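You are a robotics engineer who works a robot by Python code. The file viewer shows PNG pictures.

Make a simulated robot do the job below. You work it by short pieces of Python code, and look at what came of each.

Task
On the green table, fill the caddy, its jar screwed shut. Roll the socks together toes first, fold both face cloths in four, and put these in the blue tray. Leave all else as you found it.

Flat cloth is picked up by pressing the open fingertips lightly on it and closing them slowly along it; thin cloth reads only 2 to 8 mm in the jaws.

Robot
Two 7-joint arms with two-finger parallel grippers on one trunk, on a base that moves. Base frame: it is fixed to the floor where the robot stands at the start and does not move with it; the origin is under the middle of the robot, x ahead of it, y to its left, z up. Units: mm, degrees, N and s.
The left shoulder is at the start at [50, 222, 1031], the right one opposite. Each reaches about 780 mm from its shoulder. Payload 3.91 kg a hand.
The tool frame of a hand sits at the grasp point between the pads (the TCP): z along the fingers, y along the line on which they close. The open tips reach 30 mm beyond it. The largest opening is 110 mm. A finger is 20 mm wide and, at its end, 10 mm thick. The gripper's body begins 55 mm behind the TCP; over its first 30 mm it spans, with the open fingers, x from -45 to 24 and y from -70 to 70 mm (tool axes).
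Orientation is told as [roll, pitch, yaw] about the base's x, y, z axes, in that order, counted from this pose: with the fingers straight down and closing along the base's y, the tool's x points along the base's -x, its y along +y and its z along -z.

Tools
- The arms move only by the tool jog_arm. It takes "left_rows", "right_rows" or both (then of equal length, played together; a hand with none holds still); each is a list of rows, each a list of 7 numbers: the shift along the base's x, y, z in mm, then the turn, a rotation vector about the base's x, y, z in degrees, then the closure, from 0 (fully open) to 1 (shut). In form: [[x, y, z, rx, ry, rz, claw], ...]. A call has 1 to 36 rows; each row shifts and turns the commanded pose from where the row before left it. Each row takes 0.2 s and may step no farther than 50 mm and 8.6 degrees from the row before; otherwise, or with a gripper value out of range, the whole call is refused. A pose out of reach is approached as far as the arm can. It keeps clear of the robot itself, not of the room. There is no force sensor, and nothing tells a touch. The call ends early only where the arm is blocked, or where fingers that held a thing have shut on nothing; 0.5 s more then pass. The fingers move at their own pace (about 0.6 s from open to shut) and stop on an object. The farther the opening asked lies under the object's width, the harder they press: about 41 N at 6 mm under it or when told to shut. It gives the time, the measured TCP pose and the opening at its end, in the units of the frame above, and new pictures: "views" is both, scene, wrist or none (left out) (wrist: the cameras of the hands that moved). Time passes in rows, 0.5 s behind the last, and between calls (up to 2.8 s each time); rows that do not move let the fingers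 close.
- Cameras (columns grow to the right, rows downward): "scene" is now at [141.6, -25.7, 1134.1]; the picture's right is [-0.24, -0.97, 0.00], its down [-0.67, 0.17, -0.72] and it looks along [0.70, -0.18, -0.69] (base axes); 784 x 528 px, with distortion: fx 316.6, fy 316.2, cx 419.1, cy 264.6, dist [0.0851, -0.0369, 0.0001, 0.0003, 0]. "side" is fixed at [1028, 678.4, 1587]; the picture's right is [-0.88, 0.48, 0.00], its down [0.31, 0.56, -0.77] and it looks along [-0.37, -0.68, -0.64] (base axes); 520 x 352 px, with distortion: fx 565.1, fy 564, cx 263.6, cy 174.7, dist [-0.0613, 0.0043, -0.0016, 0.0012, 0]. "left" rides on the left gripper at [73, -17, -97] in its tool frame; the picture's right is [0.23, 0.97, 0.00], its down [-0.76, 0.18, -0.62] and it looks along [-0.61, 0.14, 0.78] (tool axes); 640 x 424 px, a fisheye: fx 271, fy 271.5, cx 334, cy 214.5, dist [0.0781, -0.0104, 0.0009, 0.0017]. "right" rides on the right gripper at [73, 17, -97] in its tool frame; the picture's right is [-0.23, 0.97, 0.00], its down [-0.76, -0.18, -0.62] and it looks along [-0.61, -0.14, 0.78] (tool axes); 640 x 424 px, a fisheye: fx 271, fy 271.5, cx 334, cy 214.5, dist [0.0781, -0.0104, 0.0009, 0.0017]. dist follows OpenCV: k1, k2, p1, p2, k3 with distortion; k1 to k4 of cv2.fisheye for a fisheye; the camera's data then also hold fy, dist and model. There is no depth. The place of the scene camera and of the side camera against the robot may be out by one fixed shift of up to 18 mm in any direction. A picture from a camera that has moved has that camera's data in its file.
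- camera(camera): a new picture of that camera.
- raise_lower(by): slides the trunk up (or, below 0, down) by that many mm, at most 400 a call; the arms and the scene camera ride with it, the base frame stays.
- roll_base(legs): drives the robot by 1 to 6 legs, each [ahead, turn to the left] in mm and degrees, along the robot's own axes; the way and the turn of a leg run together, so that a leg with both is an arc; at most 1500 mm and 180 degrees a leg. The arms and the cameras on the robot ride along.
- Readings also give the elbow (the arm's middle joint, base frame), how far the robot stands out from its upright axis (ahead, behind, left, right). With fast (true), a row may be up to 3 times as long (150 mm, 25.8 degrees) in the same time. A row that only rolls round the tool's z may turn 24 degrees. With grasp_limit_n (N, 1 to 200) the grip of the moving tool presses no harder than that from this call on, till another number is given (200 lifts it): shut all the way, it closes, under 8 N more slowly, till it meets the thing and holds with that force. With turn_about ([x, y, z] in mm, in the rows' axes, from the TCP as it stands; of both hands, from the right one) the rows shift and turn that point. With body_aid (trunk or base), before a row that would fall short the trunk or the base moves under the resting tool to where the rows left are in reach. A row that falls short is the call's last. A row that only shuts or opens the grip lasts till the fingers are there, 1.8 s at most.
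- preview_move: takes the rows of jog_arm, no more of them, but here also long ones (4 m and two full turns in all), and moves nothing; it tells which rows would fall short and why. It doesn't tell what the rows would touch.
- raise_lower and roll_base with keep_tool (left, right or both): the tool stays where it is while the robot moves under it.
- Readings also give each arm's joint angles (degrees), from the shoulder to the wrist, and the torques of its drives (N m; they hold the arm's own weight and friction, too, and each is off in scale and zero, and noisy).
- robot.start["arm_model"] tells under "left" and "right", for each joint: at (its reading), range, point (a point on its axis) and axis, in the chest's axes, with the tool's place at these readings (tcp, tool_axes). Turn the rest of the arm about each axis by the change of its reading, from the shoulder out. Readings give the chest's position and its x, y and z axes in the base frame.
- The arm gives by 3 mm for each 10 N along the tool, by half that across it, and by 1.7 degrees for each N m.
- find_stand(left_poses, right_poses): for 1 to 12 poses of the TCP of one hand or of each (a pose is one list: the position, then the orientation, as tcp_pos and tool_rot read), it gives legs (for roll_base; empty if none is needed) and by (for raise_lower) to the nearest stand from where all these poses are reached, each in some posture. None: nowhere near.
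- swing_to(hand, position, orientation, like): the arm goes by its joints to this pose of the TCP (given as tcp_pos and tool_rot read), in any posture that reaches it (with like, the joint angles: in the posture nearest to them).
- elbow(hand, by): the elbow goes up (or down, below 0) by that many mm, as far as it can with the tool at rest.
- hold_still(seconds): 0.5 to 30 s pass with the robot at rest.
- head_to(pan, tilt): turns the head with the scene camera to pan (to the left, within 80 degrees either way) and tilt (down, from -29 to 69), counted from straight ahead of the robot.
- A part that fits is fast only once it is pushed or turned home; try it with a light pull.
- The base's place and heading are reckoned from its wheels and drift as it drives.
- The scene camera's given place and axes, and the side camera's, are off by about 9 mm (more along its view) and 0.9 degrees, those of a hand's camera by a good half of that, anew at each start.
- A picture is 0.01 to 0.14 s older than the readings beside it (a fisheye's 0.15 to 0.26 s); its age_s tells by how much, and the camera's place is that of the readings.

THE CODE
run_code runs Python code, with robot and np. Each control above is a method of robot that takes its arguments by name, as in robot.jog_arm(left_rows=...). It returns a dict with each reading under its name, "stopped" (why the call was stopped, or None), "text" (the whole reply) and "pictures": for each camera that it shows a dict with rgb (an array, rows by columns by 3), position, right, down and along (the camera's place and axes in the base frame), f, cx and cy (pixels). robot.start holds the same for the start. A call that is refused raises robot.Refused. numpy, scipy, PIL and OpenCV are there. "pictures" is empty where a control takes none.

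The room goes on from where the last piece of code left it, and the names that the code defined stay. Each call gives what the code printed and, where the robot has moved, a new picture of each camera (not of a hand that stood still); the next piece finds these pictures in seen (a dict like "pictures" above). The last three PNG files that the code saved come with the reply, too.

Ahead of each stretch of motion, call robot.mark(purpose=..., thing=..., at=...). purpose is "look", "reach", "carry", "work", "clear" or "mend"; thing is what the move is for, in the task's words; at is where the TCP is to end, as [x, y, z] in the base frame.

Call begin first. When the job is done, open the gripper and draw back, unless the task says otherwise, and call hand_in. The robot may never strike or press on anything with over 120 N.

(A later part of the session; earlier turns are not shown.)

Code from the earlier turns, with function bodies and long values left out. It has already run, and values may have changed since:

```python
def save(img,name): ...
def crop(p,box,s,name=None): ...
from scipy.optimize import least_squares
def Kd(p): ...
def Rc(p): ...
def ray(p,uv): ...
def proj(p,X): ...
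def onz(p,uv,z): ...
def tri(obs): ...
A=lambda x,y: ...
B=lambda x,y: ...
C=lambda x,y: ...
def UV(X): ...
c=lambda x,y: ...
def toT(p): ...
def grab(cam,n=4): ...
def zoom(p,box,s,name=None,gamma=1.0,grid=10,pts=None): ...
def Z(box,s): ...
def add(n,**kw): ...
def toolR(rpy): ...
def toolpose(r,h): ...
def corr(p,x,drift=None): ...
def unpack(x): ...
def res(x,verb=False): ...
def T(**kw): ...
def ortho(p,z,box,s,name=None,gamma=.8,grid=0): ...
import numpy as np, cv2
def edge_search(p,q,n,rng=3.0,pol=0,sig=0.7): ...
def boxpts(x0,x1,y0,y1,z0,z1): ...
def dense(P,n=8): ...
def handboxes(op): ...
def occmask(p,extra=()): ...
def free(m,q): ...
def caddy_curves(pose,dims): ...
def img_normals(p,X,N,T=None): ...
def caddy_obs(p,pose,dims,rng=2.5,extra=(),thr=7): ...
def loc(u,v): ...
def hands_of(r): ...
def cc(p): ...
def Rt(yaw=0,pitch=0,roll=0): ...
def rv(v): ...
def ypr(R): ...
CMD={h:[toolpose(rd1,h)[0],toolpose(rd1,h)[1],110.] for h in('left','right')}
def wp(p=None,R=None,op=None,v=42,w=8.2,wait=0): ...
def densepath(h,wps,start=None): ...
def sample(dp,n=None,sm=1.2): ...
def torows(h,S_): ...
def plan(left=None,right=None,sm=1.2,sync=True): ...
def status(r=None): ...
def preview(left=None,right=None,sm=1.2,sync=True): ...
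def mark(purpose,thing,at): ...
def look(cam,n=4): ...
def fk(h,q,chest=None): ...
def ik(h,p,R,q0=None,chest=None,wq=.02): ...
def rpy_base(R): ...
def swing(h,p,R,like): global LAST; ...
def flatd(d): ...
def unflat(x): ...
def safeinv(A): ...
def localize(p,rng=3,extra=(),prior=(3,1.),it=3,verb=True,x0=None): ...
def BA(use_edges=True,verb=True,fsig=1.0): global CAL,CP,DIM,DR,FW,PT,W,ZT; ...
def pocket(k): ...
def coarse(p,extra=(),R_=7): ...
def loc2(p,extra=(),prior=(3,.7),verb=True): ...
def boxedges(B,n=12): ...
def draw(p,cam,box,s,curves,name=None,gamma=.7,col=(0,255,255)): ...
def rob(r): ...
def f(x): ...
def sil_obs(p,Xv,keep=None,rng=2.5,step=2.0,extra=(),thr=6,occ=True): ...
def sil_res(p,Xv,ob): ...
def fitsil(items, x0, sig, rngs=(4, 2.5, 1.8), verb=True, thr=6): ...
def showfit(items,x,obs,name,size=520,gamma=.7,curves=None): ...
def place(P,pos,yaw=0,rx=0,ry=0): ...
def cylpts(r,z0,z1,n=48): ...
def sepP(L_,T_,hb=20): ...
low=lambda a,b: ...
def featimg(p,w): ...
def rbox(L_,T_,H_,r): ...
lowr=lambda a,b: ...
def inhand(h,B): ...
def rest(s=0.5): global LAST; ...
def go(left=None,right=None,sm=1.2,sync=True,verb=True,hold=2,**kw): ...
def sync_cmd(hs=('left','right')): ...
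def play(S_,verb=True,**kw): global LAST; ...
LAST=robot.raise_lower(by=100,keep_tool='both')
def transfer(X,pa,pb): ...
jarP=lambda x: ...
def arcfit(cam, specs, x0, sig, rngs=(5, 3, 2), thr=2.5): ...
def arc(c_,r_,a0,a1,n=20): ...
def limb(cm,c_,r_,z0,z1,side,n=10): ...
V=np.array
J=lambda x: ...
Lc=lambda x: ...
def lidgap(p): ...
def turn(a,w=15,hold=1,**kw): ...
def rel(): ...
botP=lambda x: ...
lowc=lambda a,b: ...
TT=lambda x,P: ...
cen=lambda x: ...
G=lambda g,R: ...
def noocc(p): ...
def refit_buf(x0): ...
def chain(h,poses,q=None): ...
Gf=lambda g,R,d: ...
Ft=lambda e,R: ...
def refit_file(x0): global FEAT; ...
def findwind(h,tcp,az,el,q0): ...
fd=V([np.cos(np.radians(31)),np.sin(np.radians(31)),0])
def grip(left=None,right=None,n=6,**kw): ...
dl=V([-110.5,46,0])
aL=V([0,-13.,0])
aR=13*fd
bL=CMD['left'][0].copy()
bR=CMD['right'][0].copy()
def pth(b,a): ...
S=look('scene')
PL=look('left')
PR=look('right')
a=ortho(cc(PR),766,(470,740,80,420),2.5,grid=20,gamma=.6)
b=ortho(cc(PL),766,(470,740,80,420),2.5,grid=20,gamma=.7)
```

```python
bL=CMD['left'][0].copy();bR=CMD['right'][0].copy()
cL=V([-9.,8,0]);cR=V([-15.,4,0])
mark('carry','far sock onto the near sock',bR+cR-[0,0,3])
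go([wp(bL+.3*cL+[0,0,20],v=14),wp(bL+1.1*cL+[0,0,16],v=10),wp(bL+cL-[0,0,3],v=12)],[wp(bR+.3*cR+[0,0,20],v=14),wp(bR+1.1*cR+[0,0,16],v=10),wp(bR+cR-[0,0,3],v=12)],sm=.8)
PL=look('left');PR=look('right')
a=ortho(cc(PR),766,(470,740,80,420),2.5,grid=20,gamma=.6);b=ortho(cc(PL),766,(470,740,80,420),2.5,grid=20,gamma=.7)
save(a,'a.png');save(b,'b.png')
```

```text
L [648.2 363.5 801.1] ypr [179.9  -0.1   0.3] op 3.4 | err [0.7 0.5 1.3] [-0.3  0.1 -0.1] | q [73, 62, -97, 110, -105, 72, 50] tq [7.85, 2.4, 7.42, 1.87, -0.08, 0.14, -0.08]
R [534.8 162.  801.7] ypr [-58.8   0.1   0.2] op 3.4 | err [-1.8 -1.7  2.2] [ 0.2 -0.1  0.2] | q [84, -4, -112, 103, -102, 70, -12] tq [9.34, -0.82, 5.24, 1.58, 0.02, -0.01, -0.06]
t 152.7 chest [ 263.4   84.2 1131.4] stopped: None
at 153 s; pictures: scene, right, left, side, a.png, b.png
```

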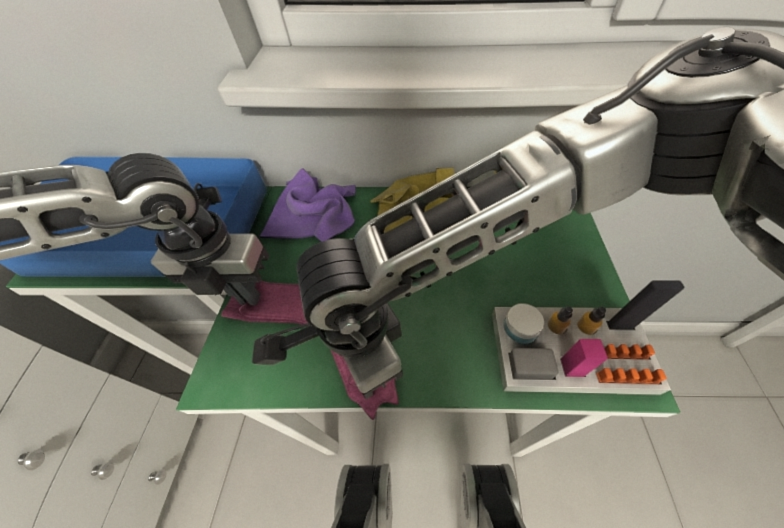

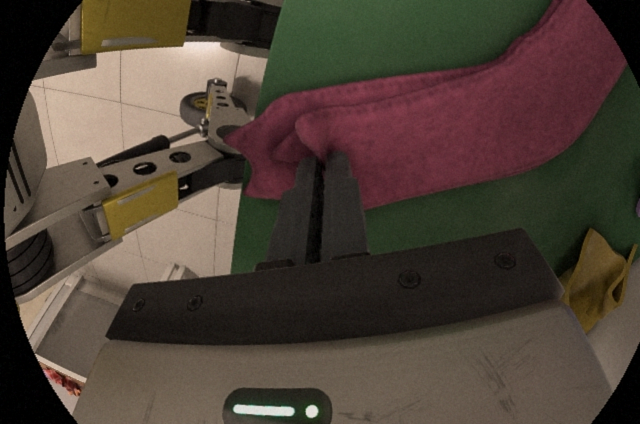

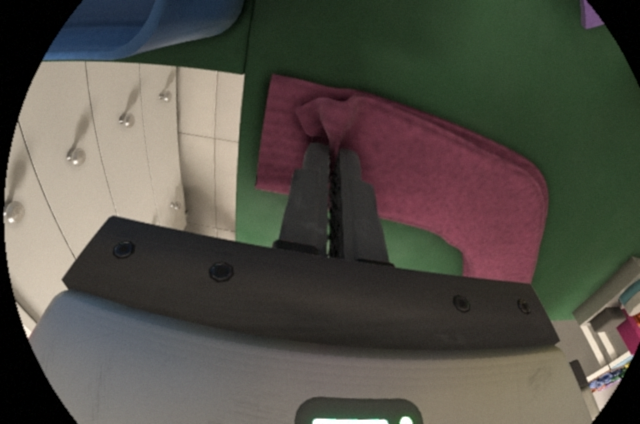

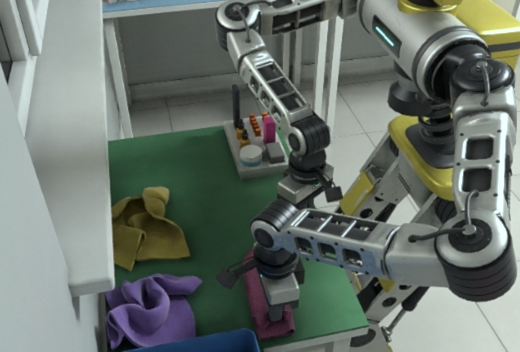

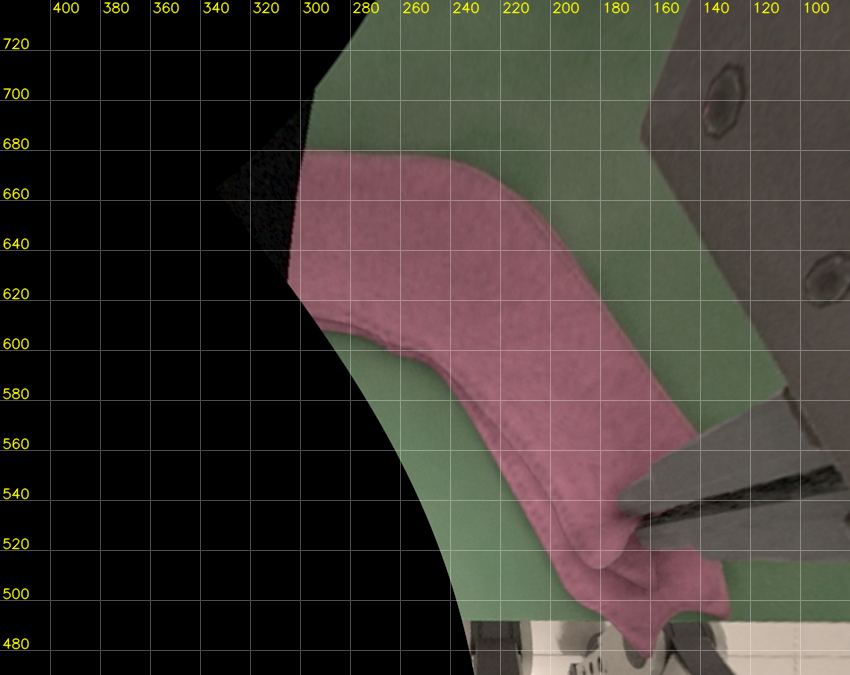

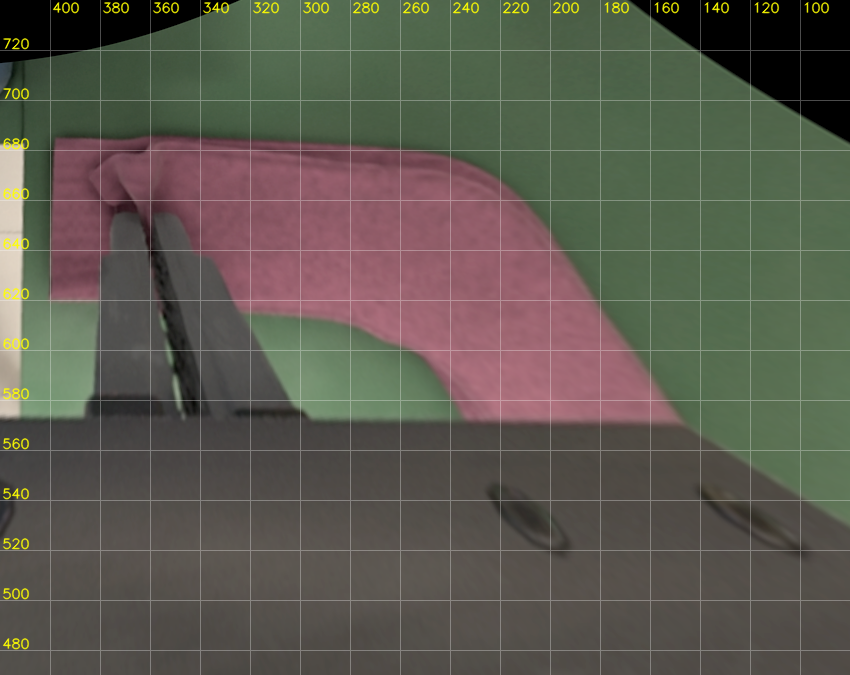

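```python
q4=findwind('right',V([660,176,1100.]),81,0,[83.2,35.5,-88.7,116.6])
def windq(q4,total,q7=None):
    return np.r_[q4,total-q7,0,q7]
def level(q4,q7,tot0):
    f=lambda t: fk('right',windq(q4,t[0],q7))[1][2,1]
    s=least_squares(f,[tot0]);return s.x[0]
t0=level(q4,-168,-270);print(t0)
tF,RF,pts=fk('right',windq(q4,t0,-168));print(tF,RF.round(2),pts.round(0))
q4s=findwind('right',tF-120*RF[:,2],70,0,q4)
ts=level(q4s,-168,-270);print(ts)
tS,RS,pts=fk('right',windq(q4s,ts,-168));print(tS,RS.round(2),pts.round(0))
for a in np.linspace(0,1,5): print(fk('right',(1-a)*windq(q4s,ts,-168)+a*windq(q4,t0,-168))[0].round(0))
chain('left',[((648,363,860),Rt(170)),((560,230,870),Rt(135)),((515,162,850),Rt(121)),((515,162,790),Rt(121)),((560,200,950),Rt(160)),((640,220,1100),Rt(230)),((664,200,1150),Rt(261))])
```

```text
[ 83.3  35.5 -88.8 116.4] [ 661.  175. 1100.] [0.16 0.99 0.  ] x [ 0.98 -0.16 -0.11] elbow [ 567. -294. 1102.]
-276.09202003169145
[ 661.05  175.39 1099.97] [[-0.   -0.99  0.16]
 [-0.    0.16  0.99]
 [-1.    0.   -0.  ]] [[ 314.  -73. 1131.]
 [ 314. -138. 1131.]
 [ 386. -189. 1123.]
 [ 567. -294. 1102.]
 [ 601. -206. 1100.]
 [ 631.  -12. 1100.]
 [ 640.   42. 1100.]]
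[ 78.4  62.8 -84.6 133.1] [ 646.   50. 1100.] [0.34 0.94 0.  ] x [ 0.93 -0.34 -0.13] elbow [ 466. -393. 1102.]
-277.21563143005363
[ 646.55   49.84 1099.89] [[ 0.   -0.94  0.34]
 [ 0.    0.34  0.94]
 [-1.    0.    0.  ]] [[ 314.  -73. 1131.]
 [ 314. -138. 1131.]
 [ 354. -217. 1123.]
 [ 466. -393. 1102.]
 [ 516. -313. 1100.]
 [ 582. -129. 1100.]
 [ 601.  -77. 1100.]]
[ 647.   50. 1100.]
[ 655.   78. 1100.]
[ 660.  109. 1100.]
[ 663.  141. 1100.]
[ 661.  175. 1100.]
[648 363 860] [  80.   65.  -94.  115. -100.   80.   40.] 0.0 elbow [ 453.  569. 1105.] wrist [ 648.  363. 1050.]
[560 230 870] [  80.   48.  -97.  133. -104.   85.   41.] 0.0 elbow [ 523.  514. 1092.] wrist [ 560.  230. 1060.]
[515 162 850] [  76.   31. -100.  134. -110.   86.   46.] 0.0 elbow [ 569.  444. 1066.] wrist [ 515.  162. 1040.]
[515 162 790] [  70.   30. -106.  128. -120.   81.   44.] 0.0 elbow [ 561.  442. 1035.] wrist [515. 162. 980.]
[560 200 950] [ 89.  41. -87. 133. -89.  92.  72.] 0.0 elbow [ 549.  488. 1128.] wrist [ 560.  200. 1140.]
[ 640  220 1100] [109.  39. -82. 109. -69. 104. 123.] 0.0 elbow [ 541.  480. 1214.] wrist [ 640.  220. 1290.]
[ 664  200 1150] [117.  32. -84.  96. -65. 106. 149.] 0.0 elbow [ 547.  448. 1251.] wrist [ 664.  200. 1340.]
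at 153 s; pictures: none, as the robot has not moved
```

```python
bL=CMD['left'][0].copy();bR=CMD['right'][0].copy()
mark('clear','socks',(575,90,930))
go([wp(bL+[0,2,2],op=34,v=2),wp(bL+[0,0,40],Rt(178)),wp((610,300,880),Rt(150),40)],[wp(bR+[-1.5,-1,2],op=34,v=2),wp(bR+[0,0,40]),wp((575,90,930),Rt(-45),60)],sm=.8,hold=0)
mark('reach','socks (right hand to its winding posture)',tS)
swing('right',tS,RS,windq(q4s,ts,-168))
S=look('scene');ortho(cc(S),767,(450,740,80,420),2.5,'a.png',grid=20)
PL=look('left')
```

```text
L [609.9 299.8 881.2] ypr [150.1   0.3   0. ] op 38.4 | err [-0.1 -0.2  1.2] [-0.1 -0.3  0.1] | q [83, 60, -95, 126, -100, 83, 37] tq [7.23, 0.72, 7.15, 0.73, -0.01, 0.06, -0.1]
R [573.3  88.7 932.9] ypr [-44.7   0.    0.1] op 59.3 | err [-1.7 -1.3  2.9] [ 0.1 -0.1  0.3] | q [98, 15, -99, 116, -86, 80, -35] tq [10.36, 0.37, 5.39, -0.06, 0.13, 0.11, -0.02]
t 154.6 chest [ 263.4   84.2 1131.4] stopped: None
L [610.2 300.5 881.2] ypr [150.3   0.2   0.1] op 38.4 | err [0.2 0.5 1.2] [-0.2 -0.1  0.3] | q [83, 60, -95, 126, -99, 83, 37] tq [7.7, 0.32, 7.39, 1.28, -0.01, 0.09, -0.03]
R [ 646.6   49.  1100. ] ypr [118.1 -89.8 -47.9] op 59.3 | err [ 0.  -0.8  0.1] [-0.2 -0.1  0. ] | q [80, 63, -86, 133, -111, 0, -166] tq [6.97, 0.49, 5.5, 1.26, 0.0, -0.84, -0.02]
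t 157.9 chest [ 263.6   84.1 1130.5] stopped: None
at 158 s; pictures: scene, right, left, side, a.png
```

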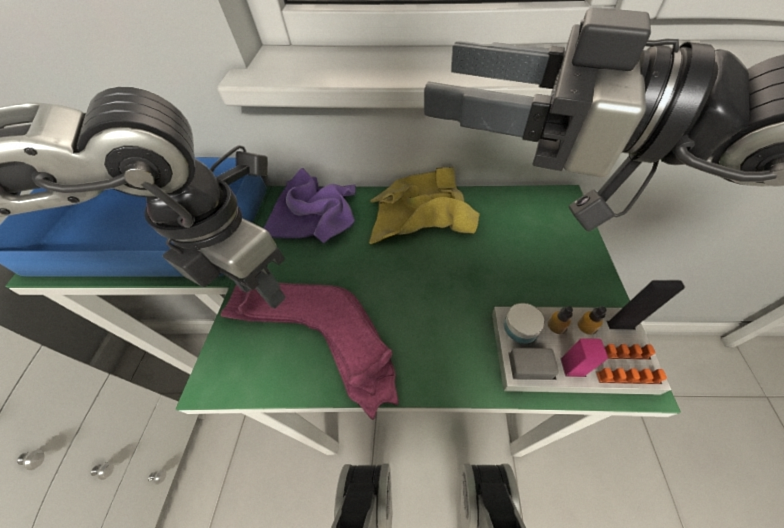

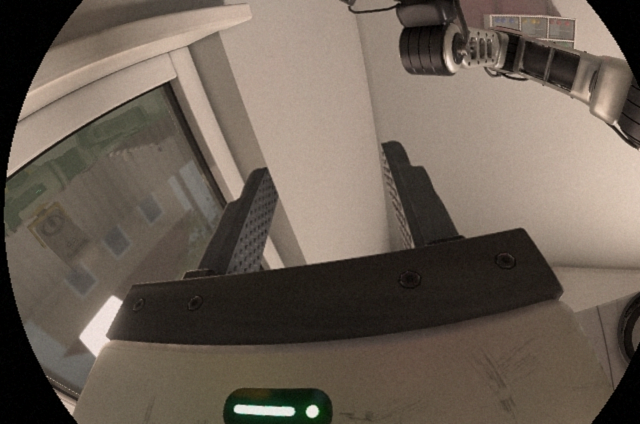

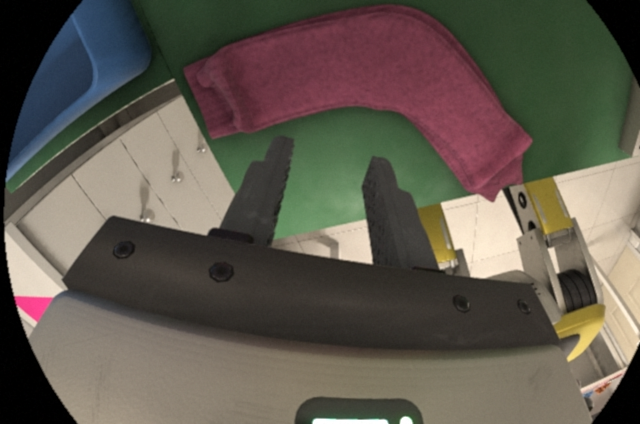

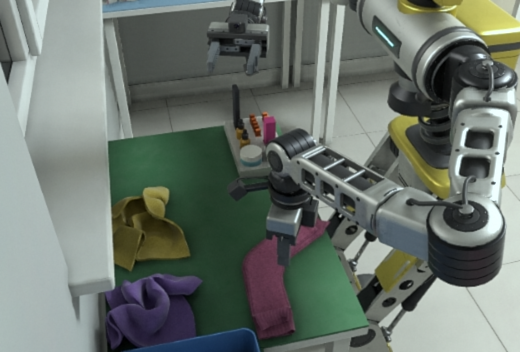

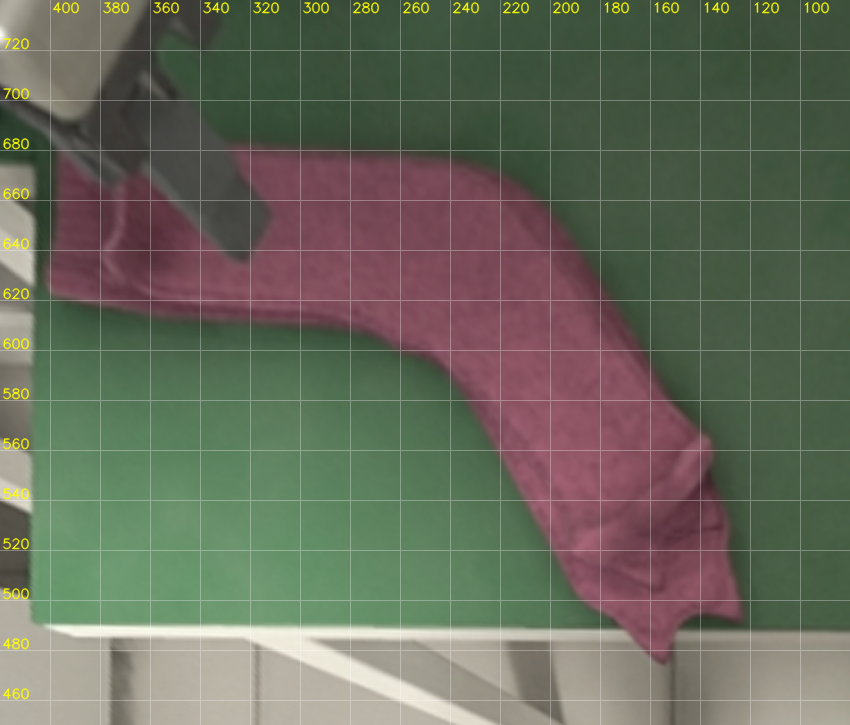

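```python
fd=V([np.cos(np.radians(32)),np.sin(np.radians(32)),0])
Ps=lambda s,z: V([518,157,z])+(s-25)*fd
pT=Ps(59,792.5)
mark('reach','socks (toes)',pT)
go(left=[wp(pT+[8,15,55],Rt(124),43),wp(pT+[0,0,14],Rt(122),v=25),wp(pT,v=8)])
PL=look('left');zoom(PL,(180,40,500,280),3,'a.png',gamma=.7);
```

```text
L [547.1 175.2 795. ] ypr [121.9   0.1   0.2] op 41.4 | err [0.3 0.2 2.5] [-0.2  0.1 -0.1] | q [72, 34, -105, 125, -116, 79, 37] tq [7.61, 0.77, 5.67, 2.81, -0.07, -0.02, -0.07]
R [ 646.4   49.3 1100. ] ypr [103.4 -89.8 -33.2] op 59.3 | err [-0.2 -0.5  0.1] [-0.2 -0.   0. ] | q [80, 63, -86, 133, -111, 0, -166] tq [7.16, 0.92, 5.25, 1.36, 0.06, -0.9, -0.06]
t 160.0 chest [ 263.4   84.3 1130.2] stopped: None
at 160 s; pictures: scene, right, left, side, a.png
```

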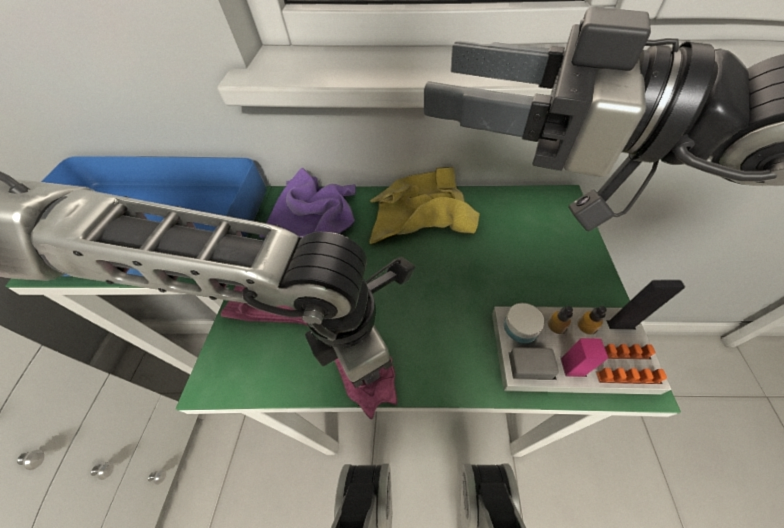

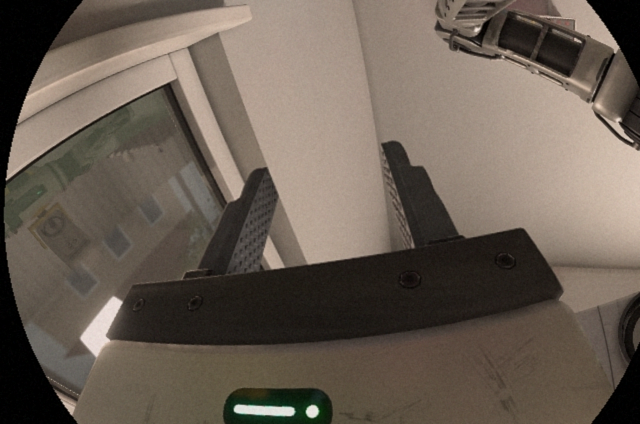

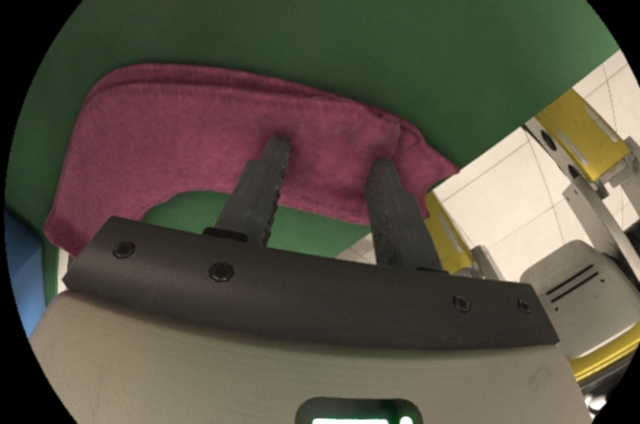

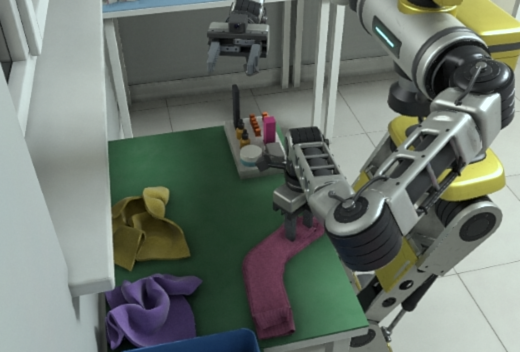

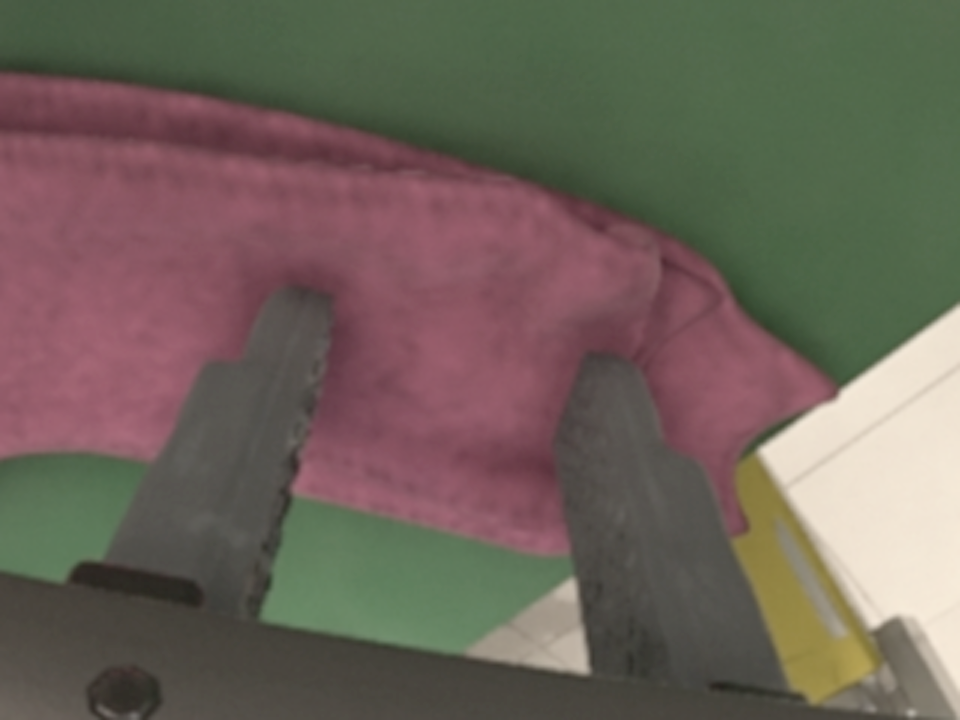

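```python
mark('work','socks (pinch both toes)',pT+16*fd)
p0,R0,o0=CMD['left']
seq=[(p0+V([0,0,-1.5]),R0,o0)]+[(p0+V([0,0,-1.5])+fd*16*k/6,R0,o0*(1-k/6)) for k in range(1,7)]
seq+= [(seq[-1][0]+V([0,0,.6]),R0,0),(seq[-1][0]+V([0,0,1.5]),R0,0)]
play({'left':seq},views='none')
PL=look('left');zoom(PL,(180,40,500,280),3,'a.png',gamma=.7);
```

```text
L [561.1 183.5 795. ] ypr [121.9   0.    0.2] op 5.7 | err [0.7 0.  2.5] [-0.1  0.2 -0.1] | q [73, 36, -104, 123, -115, 78, 34] tq [7.52, 0.95, 5.87, 2.5, -0.11, 0.01, -0.04]
R [ 646.3   49.4 1100. ] ypr [ 99.8 -89.8 -29.6] op 59.3 | err [-0.3 -0.5  0.1] [-0.2 -0.   0. ] | q [80, 63, -86, 133, -111, 0, -166] tq [7.51, 0.94, 5.27, 1.34, 0.05, -0.92, -0.06]
t 162.7 chest [ 263.3   84.3 1130.2] stopped: None
at 163 s; pictures: scene, left, side, a.png
```

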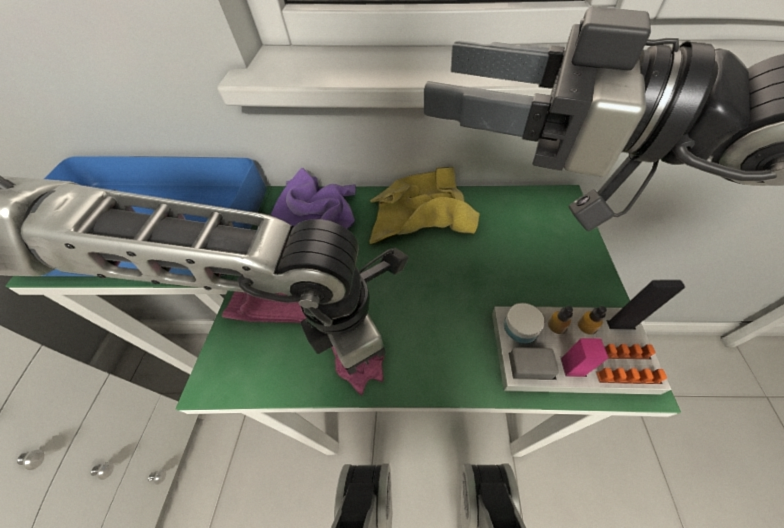

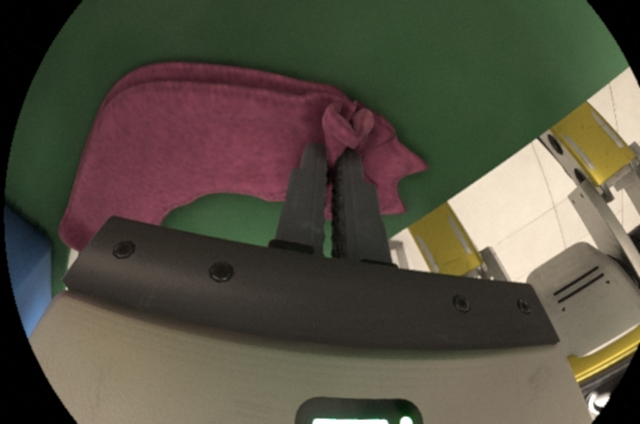

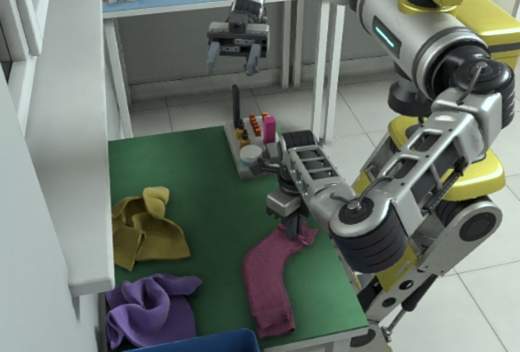

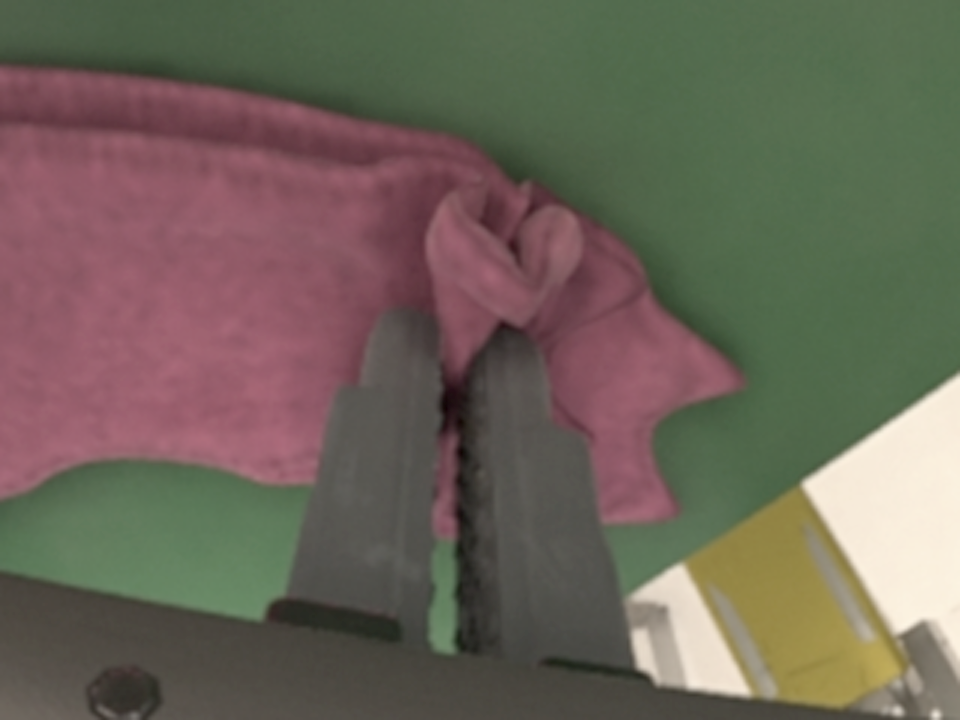

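```python
p0=CMD['left'][0].copy()
mark('carry','socks (lift by the toes)',(662,205,1150))
go(left=[wp(p0+[3,3,30],Rt(123),v=15),wp((595,225,930),Rt(160),v=30)],sm=1.0)
S=look('scene');zoom(S,(200,200,440,420),4,'a.png',gamma=.8);Sd=look('side');zoom(Sd,(180,140,400,352),4,'b.png',gamma=.8);
```

```text
L [595.6 226.  931.9] ypr [160.2   0.    0.3] op 5.3 | err [0.6 1.  1.9] [-0.3  0.1  0.2] | q [87, 46, -89, 128, -92, 90, 62] tq [8.19, -0.11, 6.98, -0.15, -0.1, 0.03, -0.03]
R [ 646.5   49.4 1100. ] ypr [ 96.5 -89.8 -26.3] op 59.3 | err [-0.1 -0.4  0.1] [-0.2 -0.   0. ] | q [80, 63, -86, 133, -111, 0, -166] tq [7.28, 1.07, 5.38, 1.33, 0.04, -0.89, -0.06]
t 164.8 chest [ 263.5   84.3 1130.7] stopped: None
at 165 s; pictures: scene, right, left, side, a.png, b.png
```

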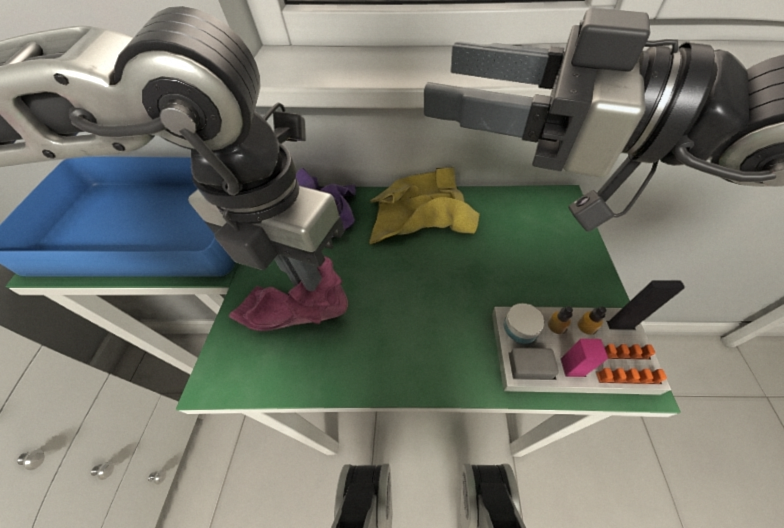

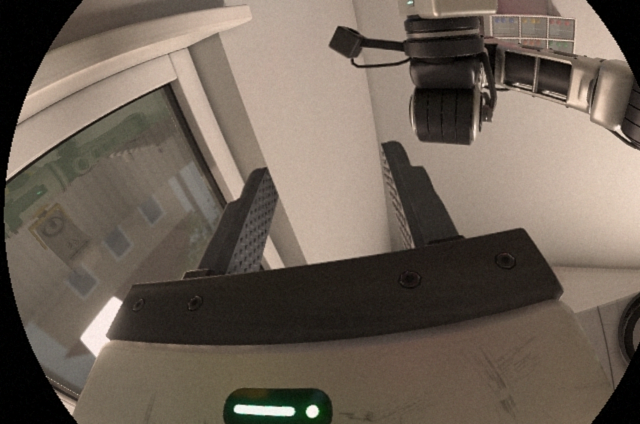

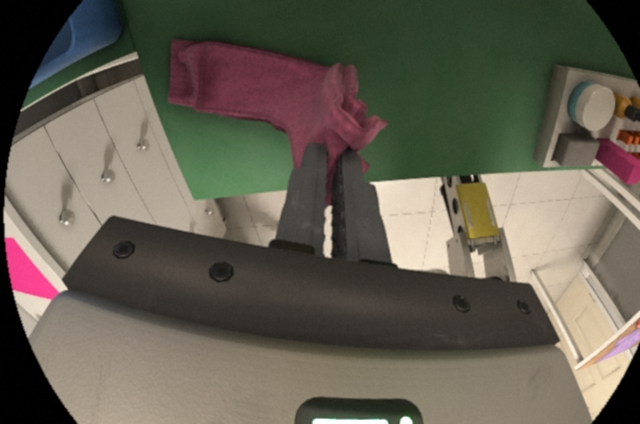

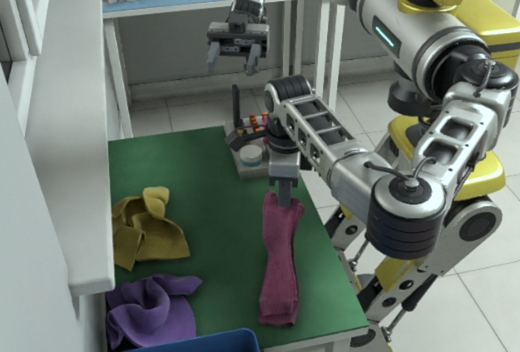

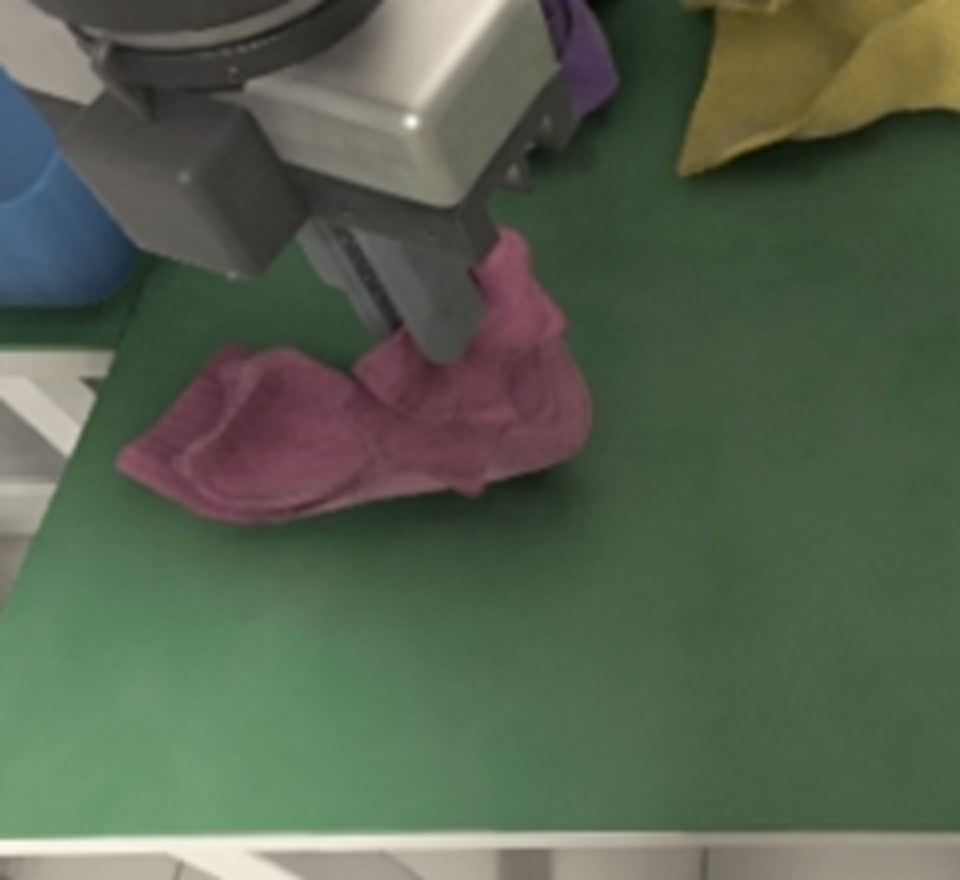

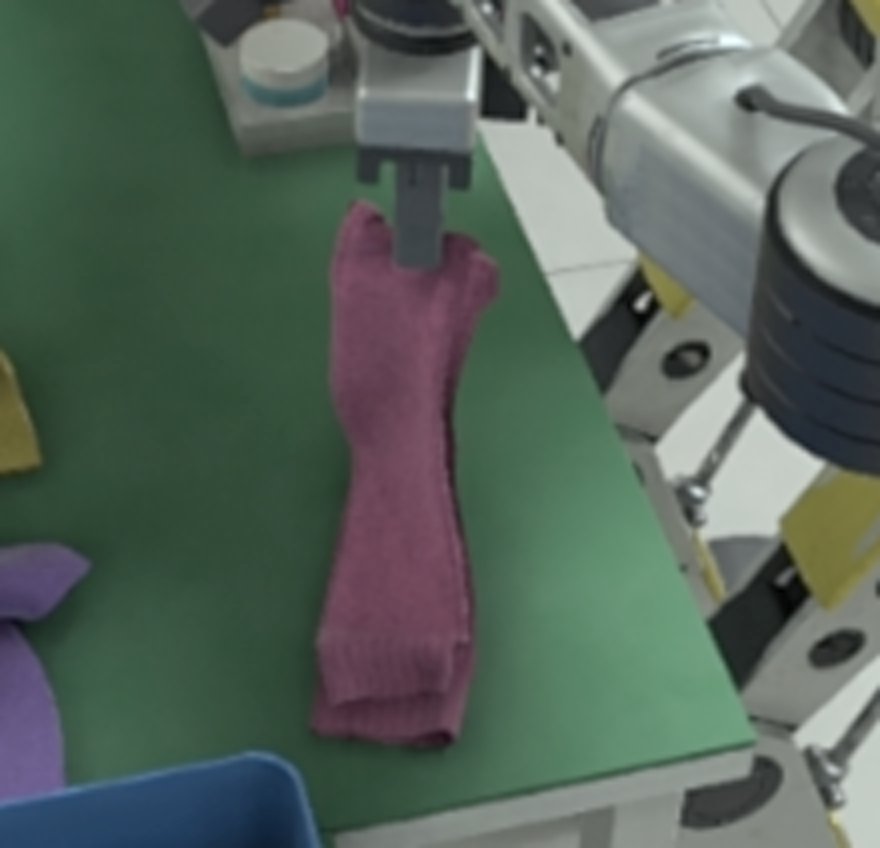

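```python
go(left=[wp((630,235,1070),Rt(180),v=32),wp((655,215,1135),Rt(235),v=20,w=7),wp((664,203,1146),Rt(261),v=12,w=5)],sm=1.2,hold=4)
S=look('scene');zoom(S,(180,0,520,330),3,'a.png',gamma=.8);Sd=look('side');zoom(Sd,(160,0,400,300),3.3,'b.png',gamma=.8);PR=look('right')
```

```text
L [ 665.   203.5 1147.2] ypr [-99.    0.1   0.2] op 4.9 | err [1.  0.5 1.2] [ 0.1 -0.2 -0. ] | q [123, 33, -94, 96, -61, 101, 146] tq [9.26, -0.27, 7.34, -3.58, -0.03, 0.11, -0.03]
R [ 646.5   49.3 1099.9] ypr [ 94.7 -89.8 -24.5] op 59.3 | err [-0.1 -0.5  0. ] [-0.2 -0.   0. ] | q [80, 63, -86, 133, -111, 0, -166] tq [7.53, 1.07, 5.28, 1.29, 0.04, -0.92, -0.06]
t 170.0 chest [ 263.5   84.2 1130.5] stopped: None
at 171 s; pictures: scene, left, side, a.png, b.png
```

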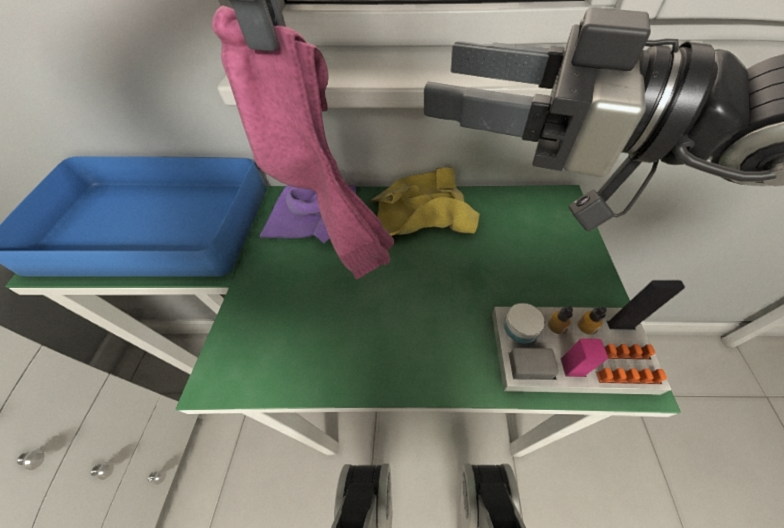

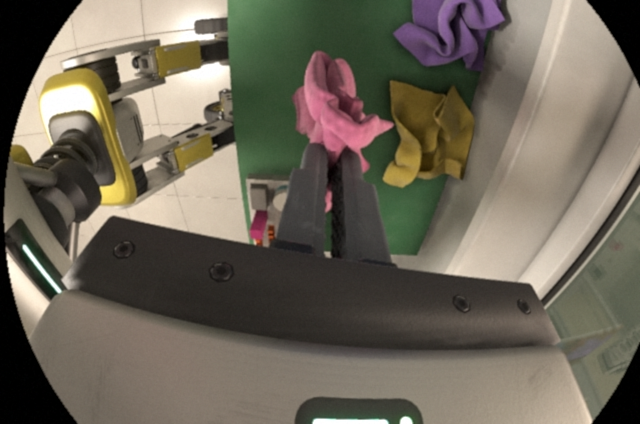

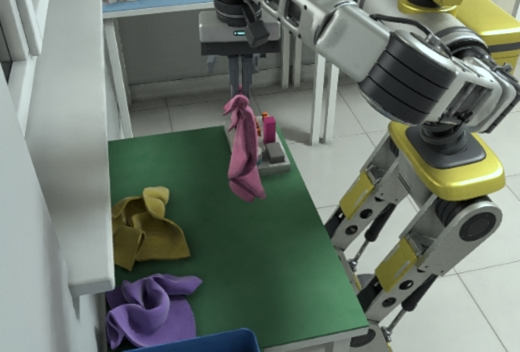

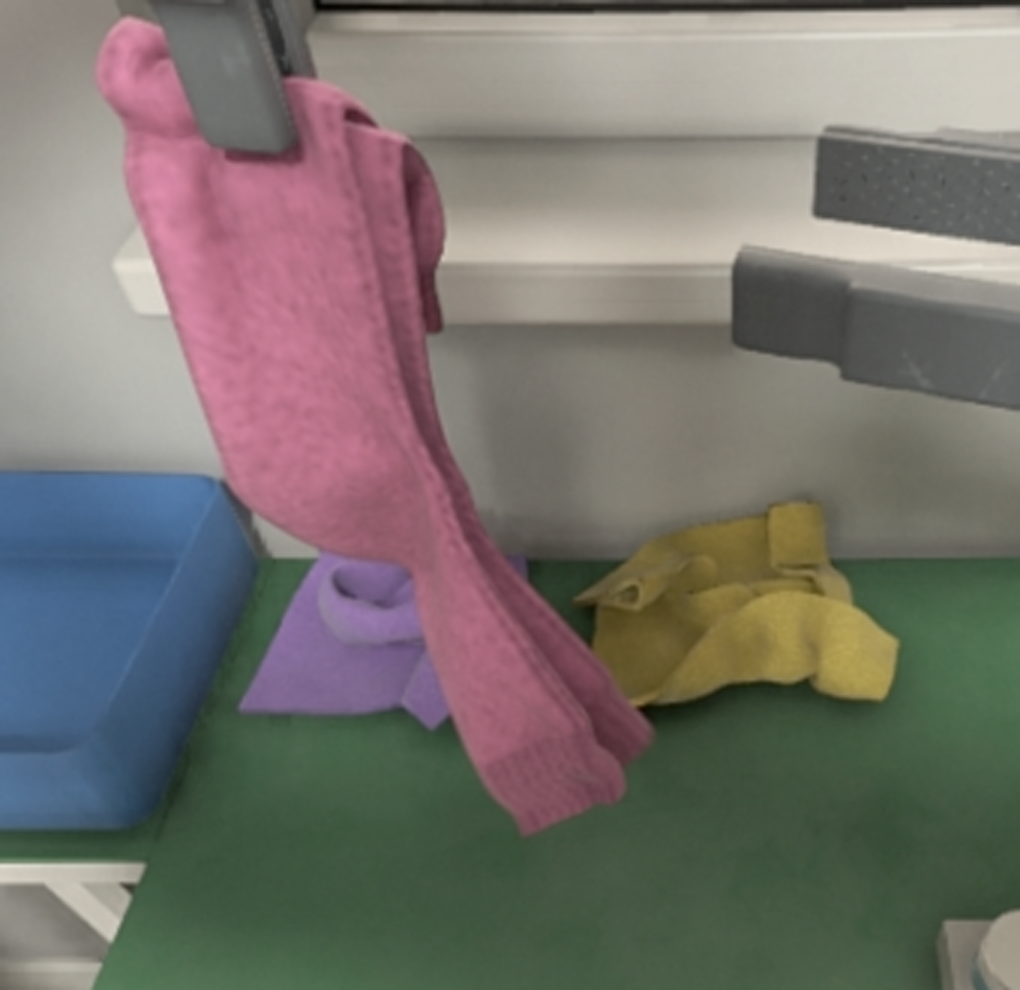

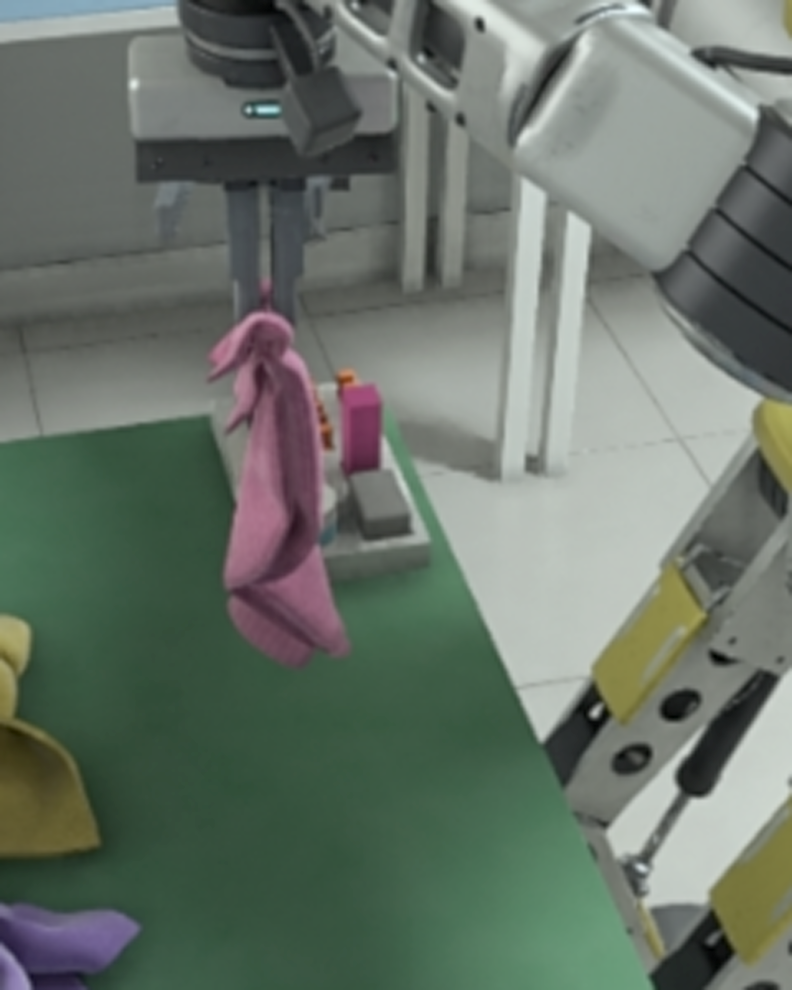

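```python
def plane(p,o,ex,ey,box,s,name=None,gamma=.8,grid=20):
    x0,x1,y0,y1=box;xx=np.arange(x0,x1,1/s);yy=np.arange(y1,y0,-1/s)
    G=V(o)+xx[None,:,None]*V(ex)+yy[:,None,None]*V(ey)
    px=proj(p,G.reshape(-1,3)).reshape(len(yy),len(xx),2).astype(np.float32)
    im=cv2.remap(p['rgb'],px[...,0],px[...,1],cv2.INTER_CUBIC);im=(255*(im/255.)**gamma).astype(np.uint8);ov=im.copy()
    for y in np.arange(np.ceil(y0/grid)*grid,y1,grid): Y=int(round((y1-y)*s));cv2.line(ov,(0,Y),(im.shape[1],Y),(255,255,255),1)
    for x in np.arange(np.ceil(x0/grid)*grid,x1,grid): X=int(round((x-x0)*s));cv2.line(ov,(X,0),(X,im.shape[0]),(255,255,255),1)
    im=cv2.addWeighted(im,.7,ov,.3,0)
    for y in np.arange(np.ceil(y0/grid)*grid,y1,grid): cv2.putText(im,str(int(y)),(2,int((y1-y)*s)-2),0,.45,(255,255,0),1,cv2.LINE_AA)
    for x in np.arange(np.ceil(x0/grid)*grid,x1,grid): cv2.putText(im,str(int(x)),(int((x-x0)*s)+2,12),0,.45,(255,255,0),1,cv2.LINE_AA)
    if name: save(im,name)
    return im
d81=V([np.cos(np.radians(81)),np.sin(np.radians(81)),0]);n81=V([d81[1],-d81[0],0])
o=V([665,203.5,0])
plane(cc(S),o-4*n81,-d81,(0,0,1),(-80,140,820,1160),2.8,'a.png')
save(cv2.resize(np.ascontiguousarray(PR['rgb'][::-1,::-1]),None,fx=1.6,fy=1.6),'b.png')
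plane(cc(Sd),o+20*d81,-n81,(0,0,1),(-80,80,820,1180),2.5,'c.png');
```

```text
at 171 s; pictures: a.png, b.png, c.png
```

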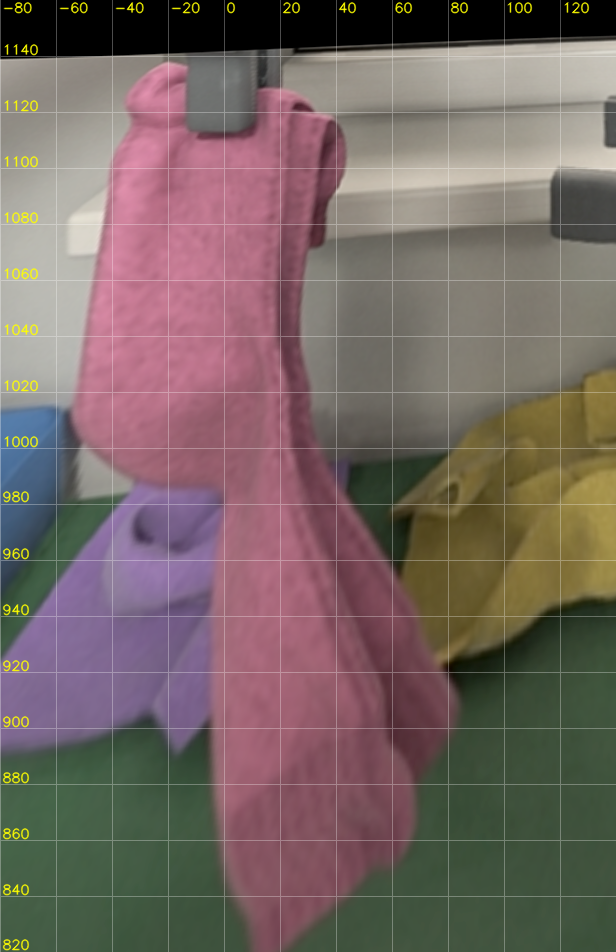

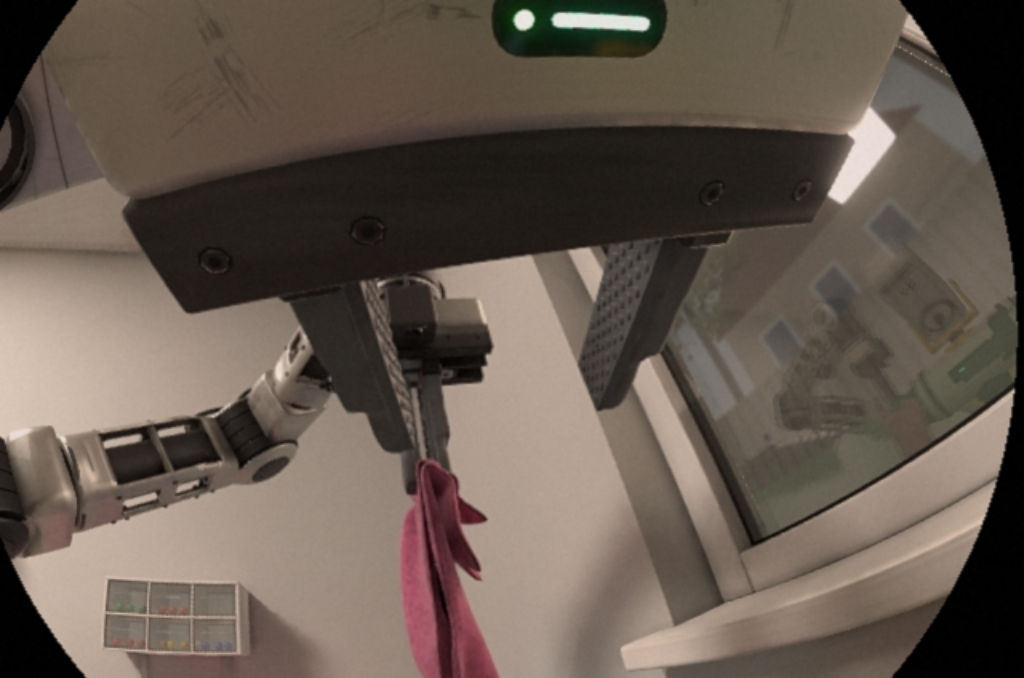

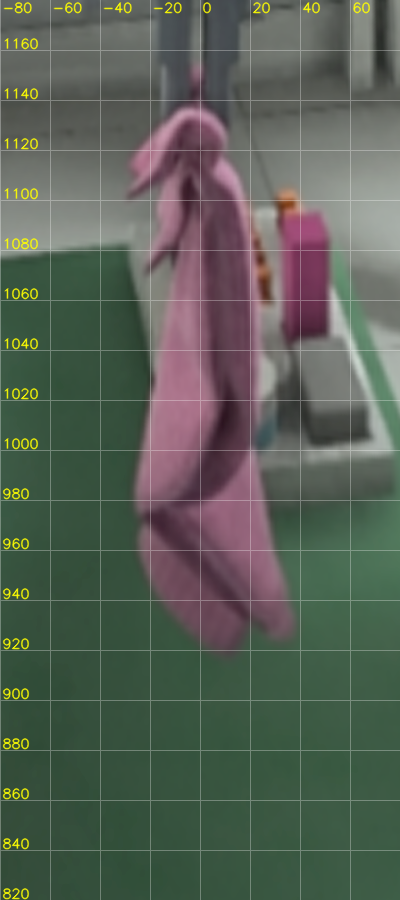

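```python
tgt=o-18*d81+3*n81+[0,0,1100.5]
def solvewind(tcp,el,q0,az=81,waz=.15):
    def f(y):
        t,R,_=fk('right',np.r_[y,0,0,0]);d=R[:,2]
        return np.r_[t-tcp,5*(np.degrees(np.arcsin(d[2]))-el),waz*(np.degrees(np.arctan2(d[1],d[0]))-az)]
    s=least_squares(f,q0);t,R,pts=fk('right',np.r_[s.x,0,0,0]);print('q',s.x.round(1),t.round(1),R[:,2].round(3),'az',np.degrees(np.arctan2(R[1,2],R[0,2])).round(1),'elbow',pts[3].round(0));return s.x
q4=solvewind(tgt,0,q4);t0=level(q4,-166,-275);print(t0)
qF=windq(q4,t0,-166);qS=np.array(LAST['right_joint angles'],float);print(qS)
ws=[]
for a in (.25,.5,.75,1):
    t,R,_=fk('right',(1-a)*qS+a*qF);print(t.round(0),((t+30*R[:,2]-o)@n81).round(1));ws.append(wp(t,R,82,v=30 if a<.6 else 18))
r=preview(right=ws)
if 'every row' in r['text']:
    mark('reach','socks (toes, from the side)',tgt);go(right=ws)
S=look('scene');plane(cc(S),o-4*n81,-d81,(0,0,1),(-80,140,820,1160),2.8,'a.png');Sd=look('side');zoom(Sd,(180,20,320,220),5,'b.png',gamma=.8);
```

```text
q [ 83.7  33.4 -88.9 114.5] [ 665.1  185.3 1100.5] [0.15 0.99 0.  ] az 81.2 elbow [ 573. -284. 1103.]
-275.74070158632736
[  79.9   63.   -85.9  133.1 -111.    -0.3 -165.8]
[ 657.   79. 1100.] 15.7
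[ 664.  112. 1100.] 15.8
[ 667.  148. 1100.] 11.7
[ 665.  185. 1100.] 3.0
8 rows: every row is in reach
L [ 665.   203.5 1147.2] ypr [-99.1   0.1   0.2] op 4.9 | err [1.  0.5 1.2] [ 0.1 -0.2 -0.1] | q [123, 33, -94, 96, -61, 101, 146] tq [9.59, -0.24, 7.31, -3.72, -0.01, 0.12, 0.01]
R [ 664.9  185.1 1100.6] ypr [ 72.5 -89.8   8.5] op 82.5 | err [-0.3 -0.1  0.1] [-0.2  0.1 -0.2] | q [83, 33, -88, 115, -110, 1, -166] tq [10.77, 0.64, 5.97, 1.52, 0.12, -0.82, -0.01]
t 172.8 chest [ 263.5   84.2 1130.5] stopped: None
at 173 s; pictures: scene, right, side, a.png, b.png
```

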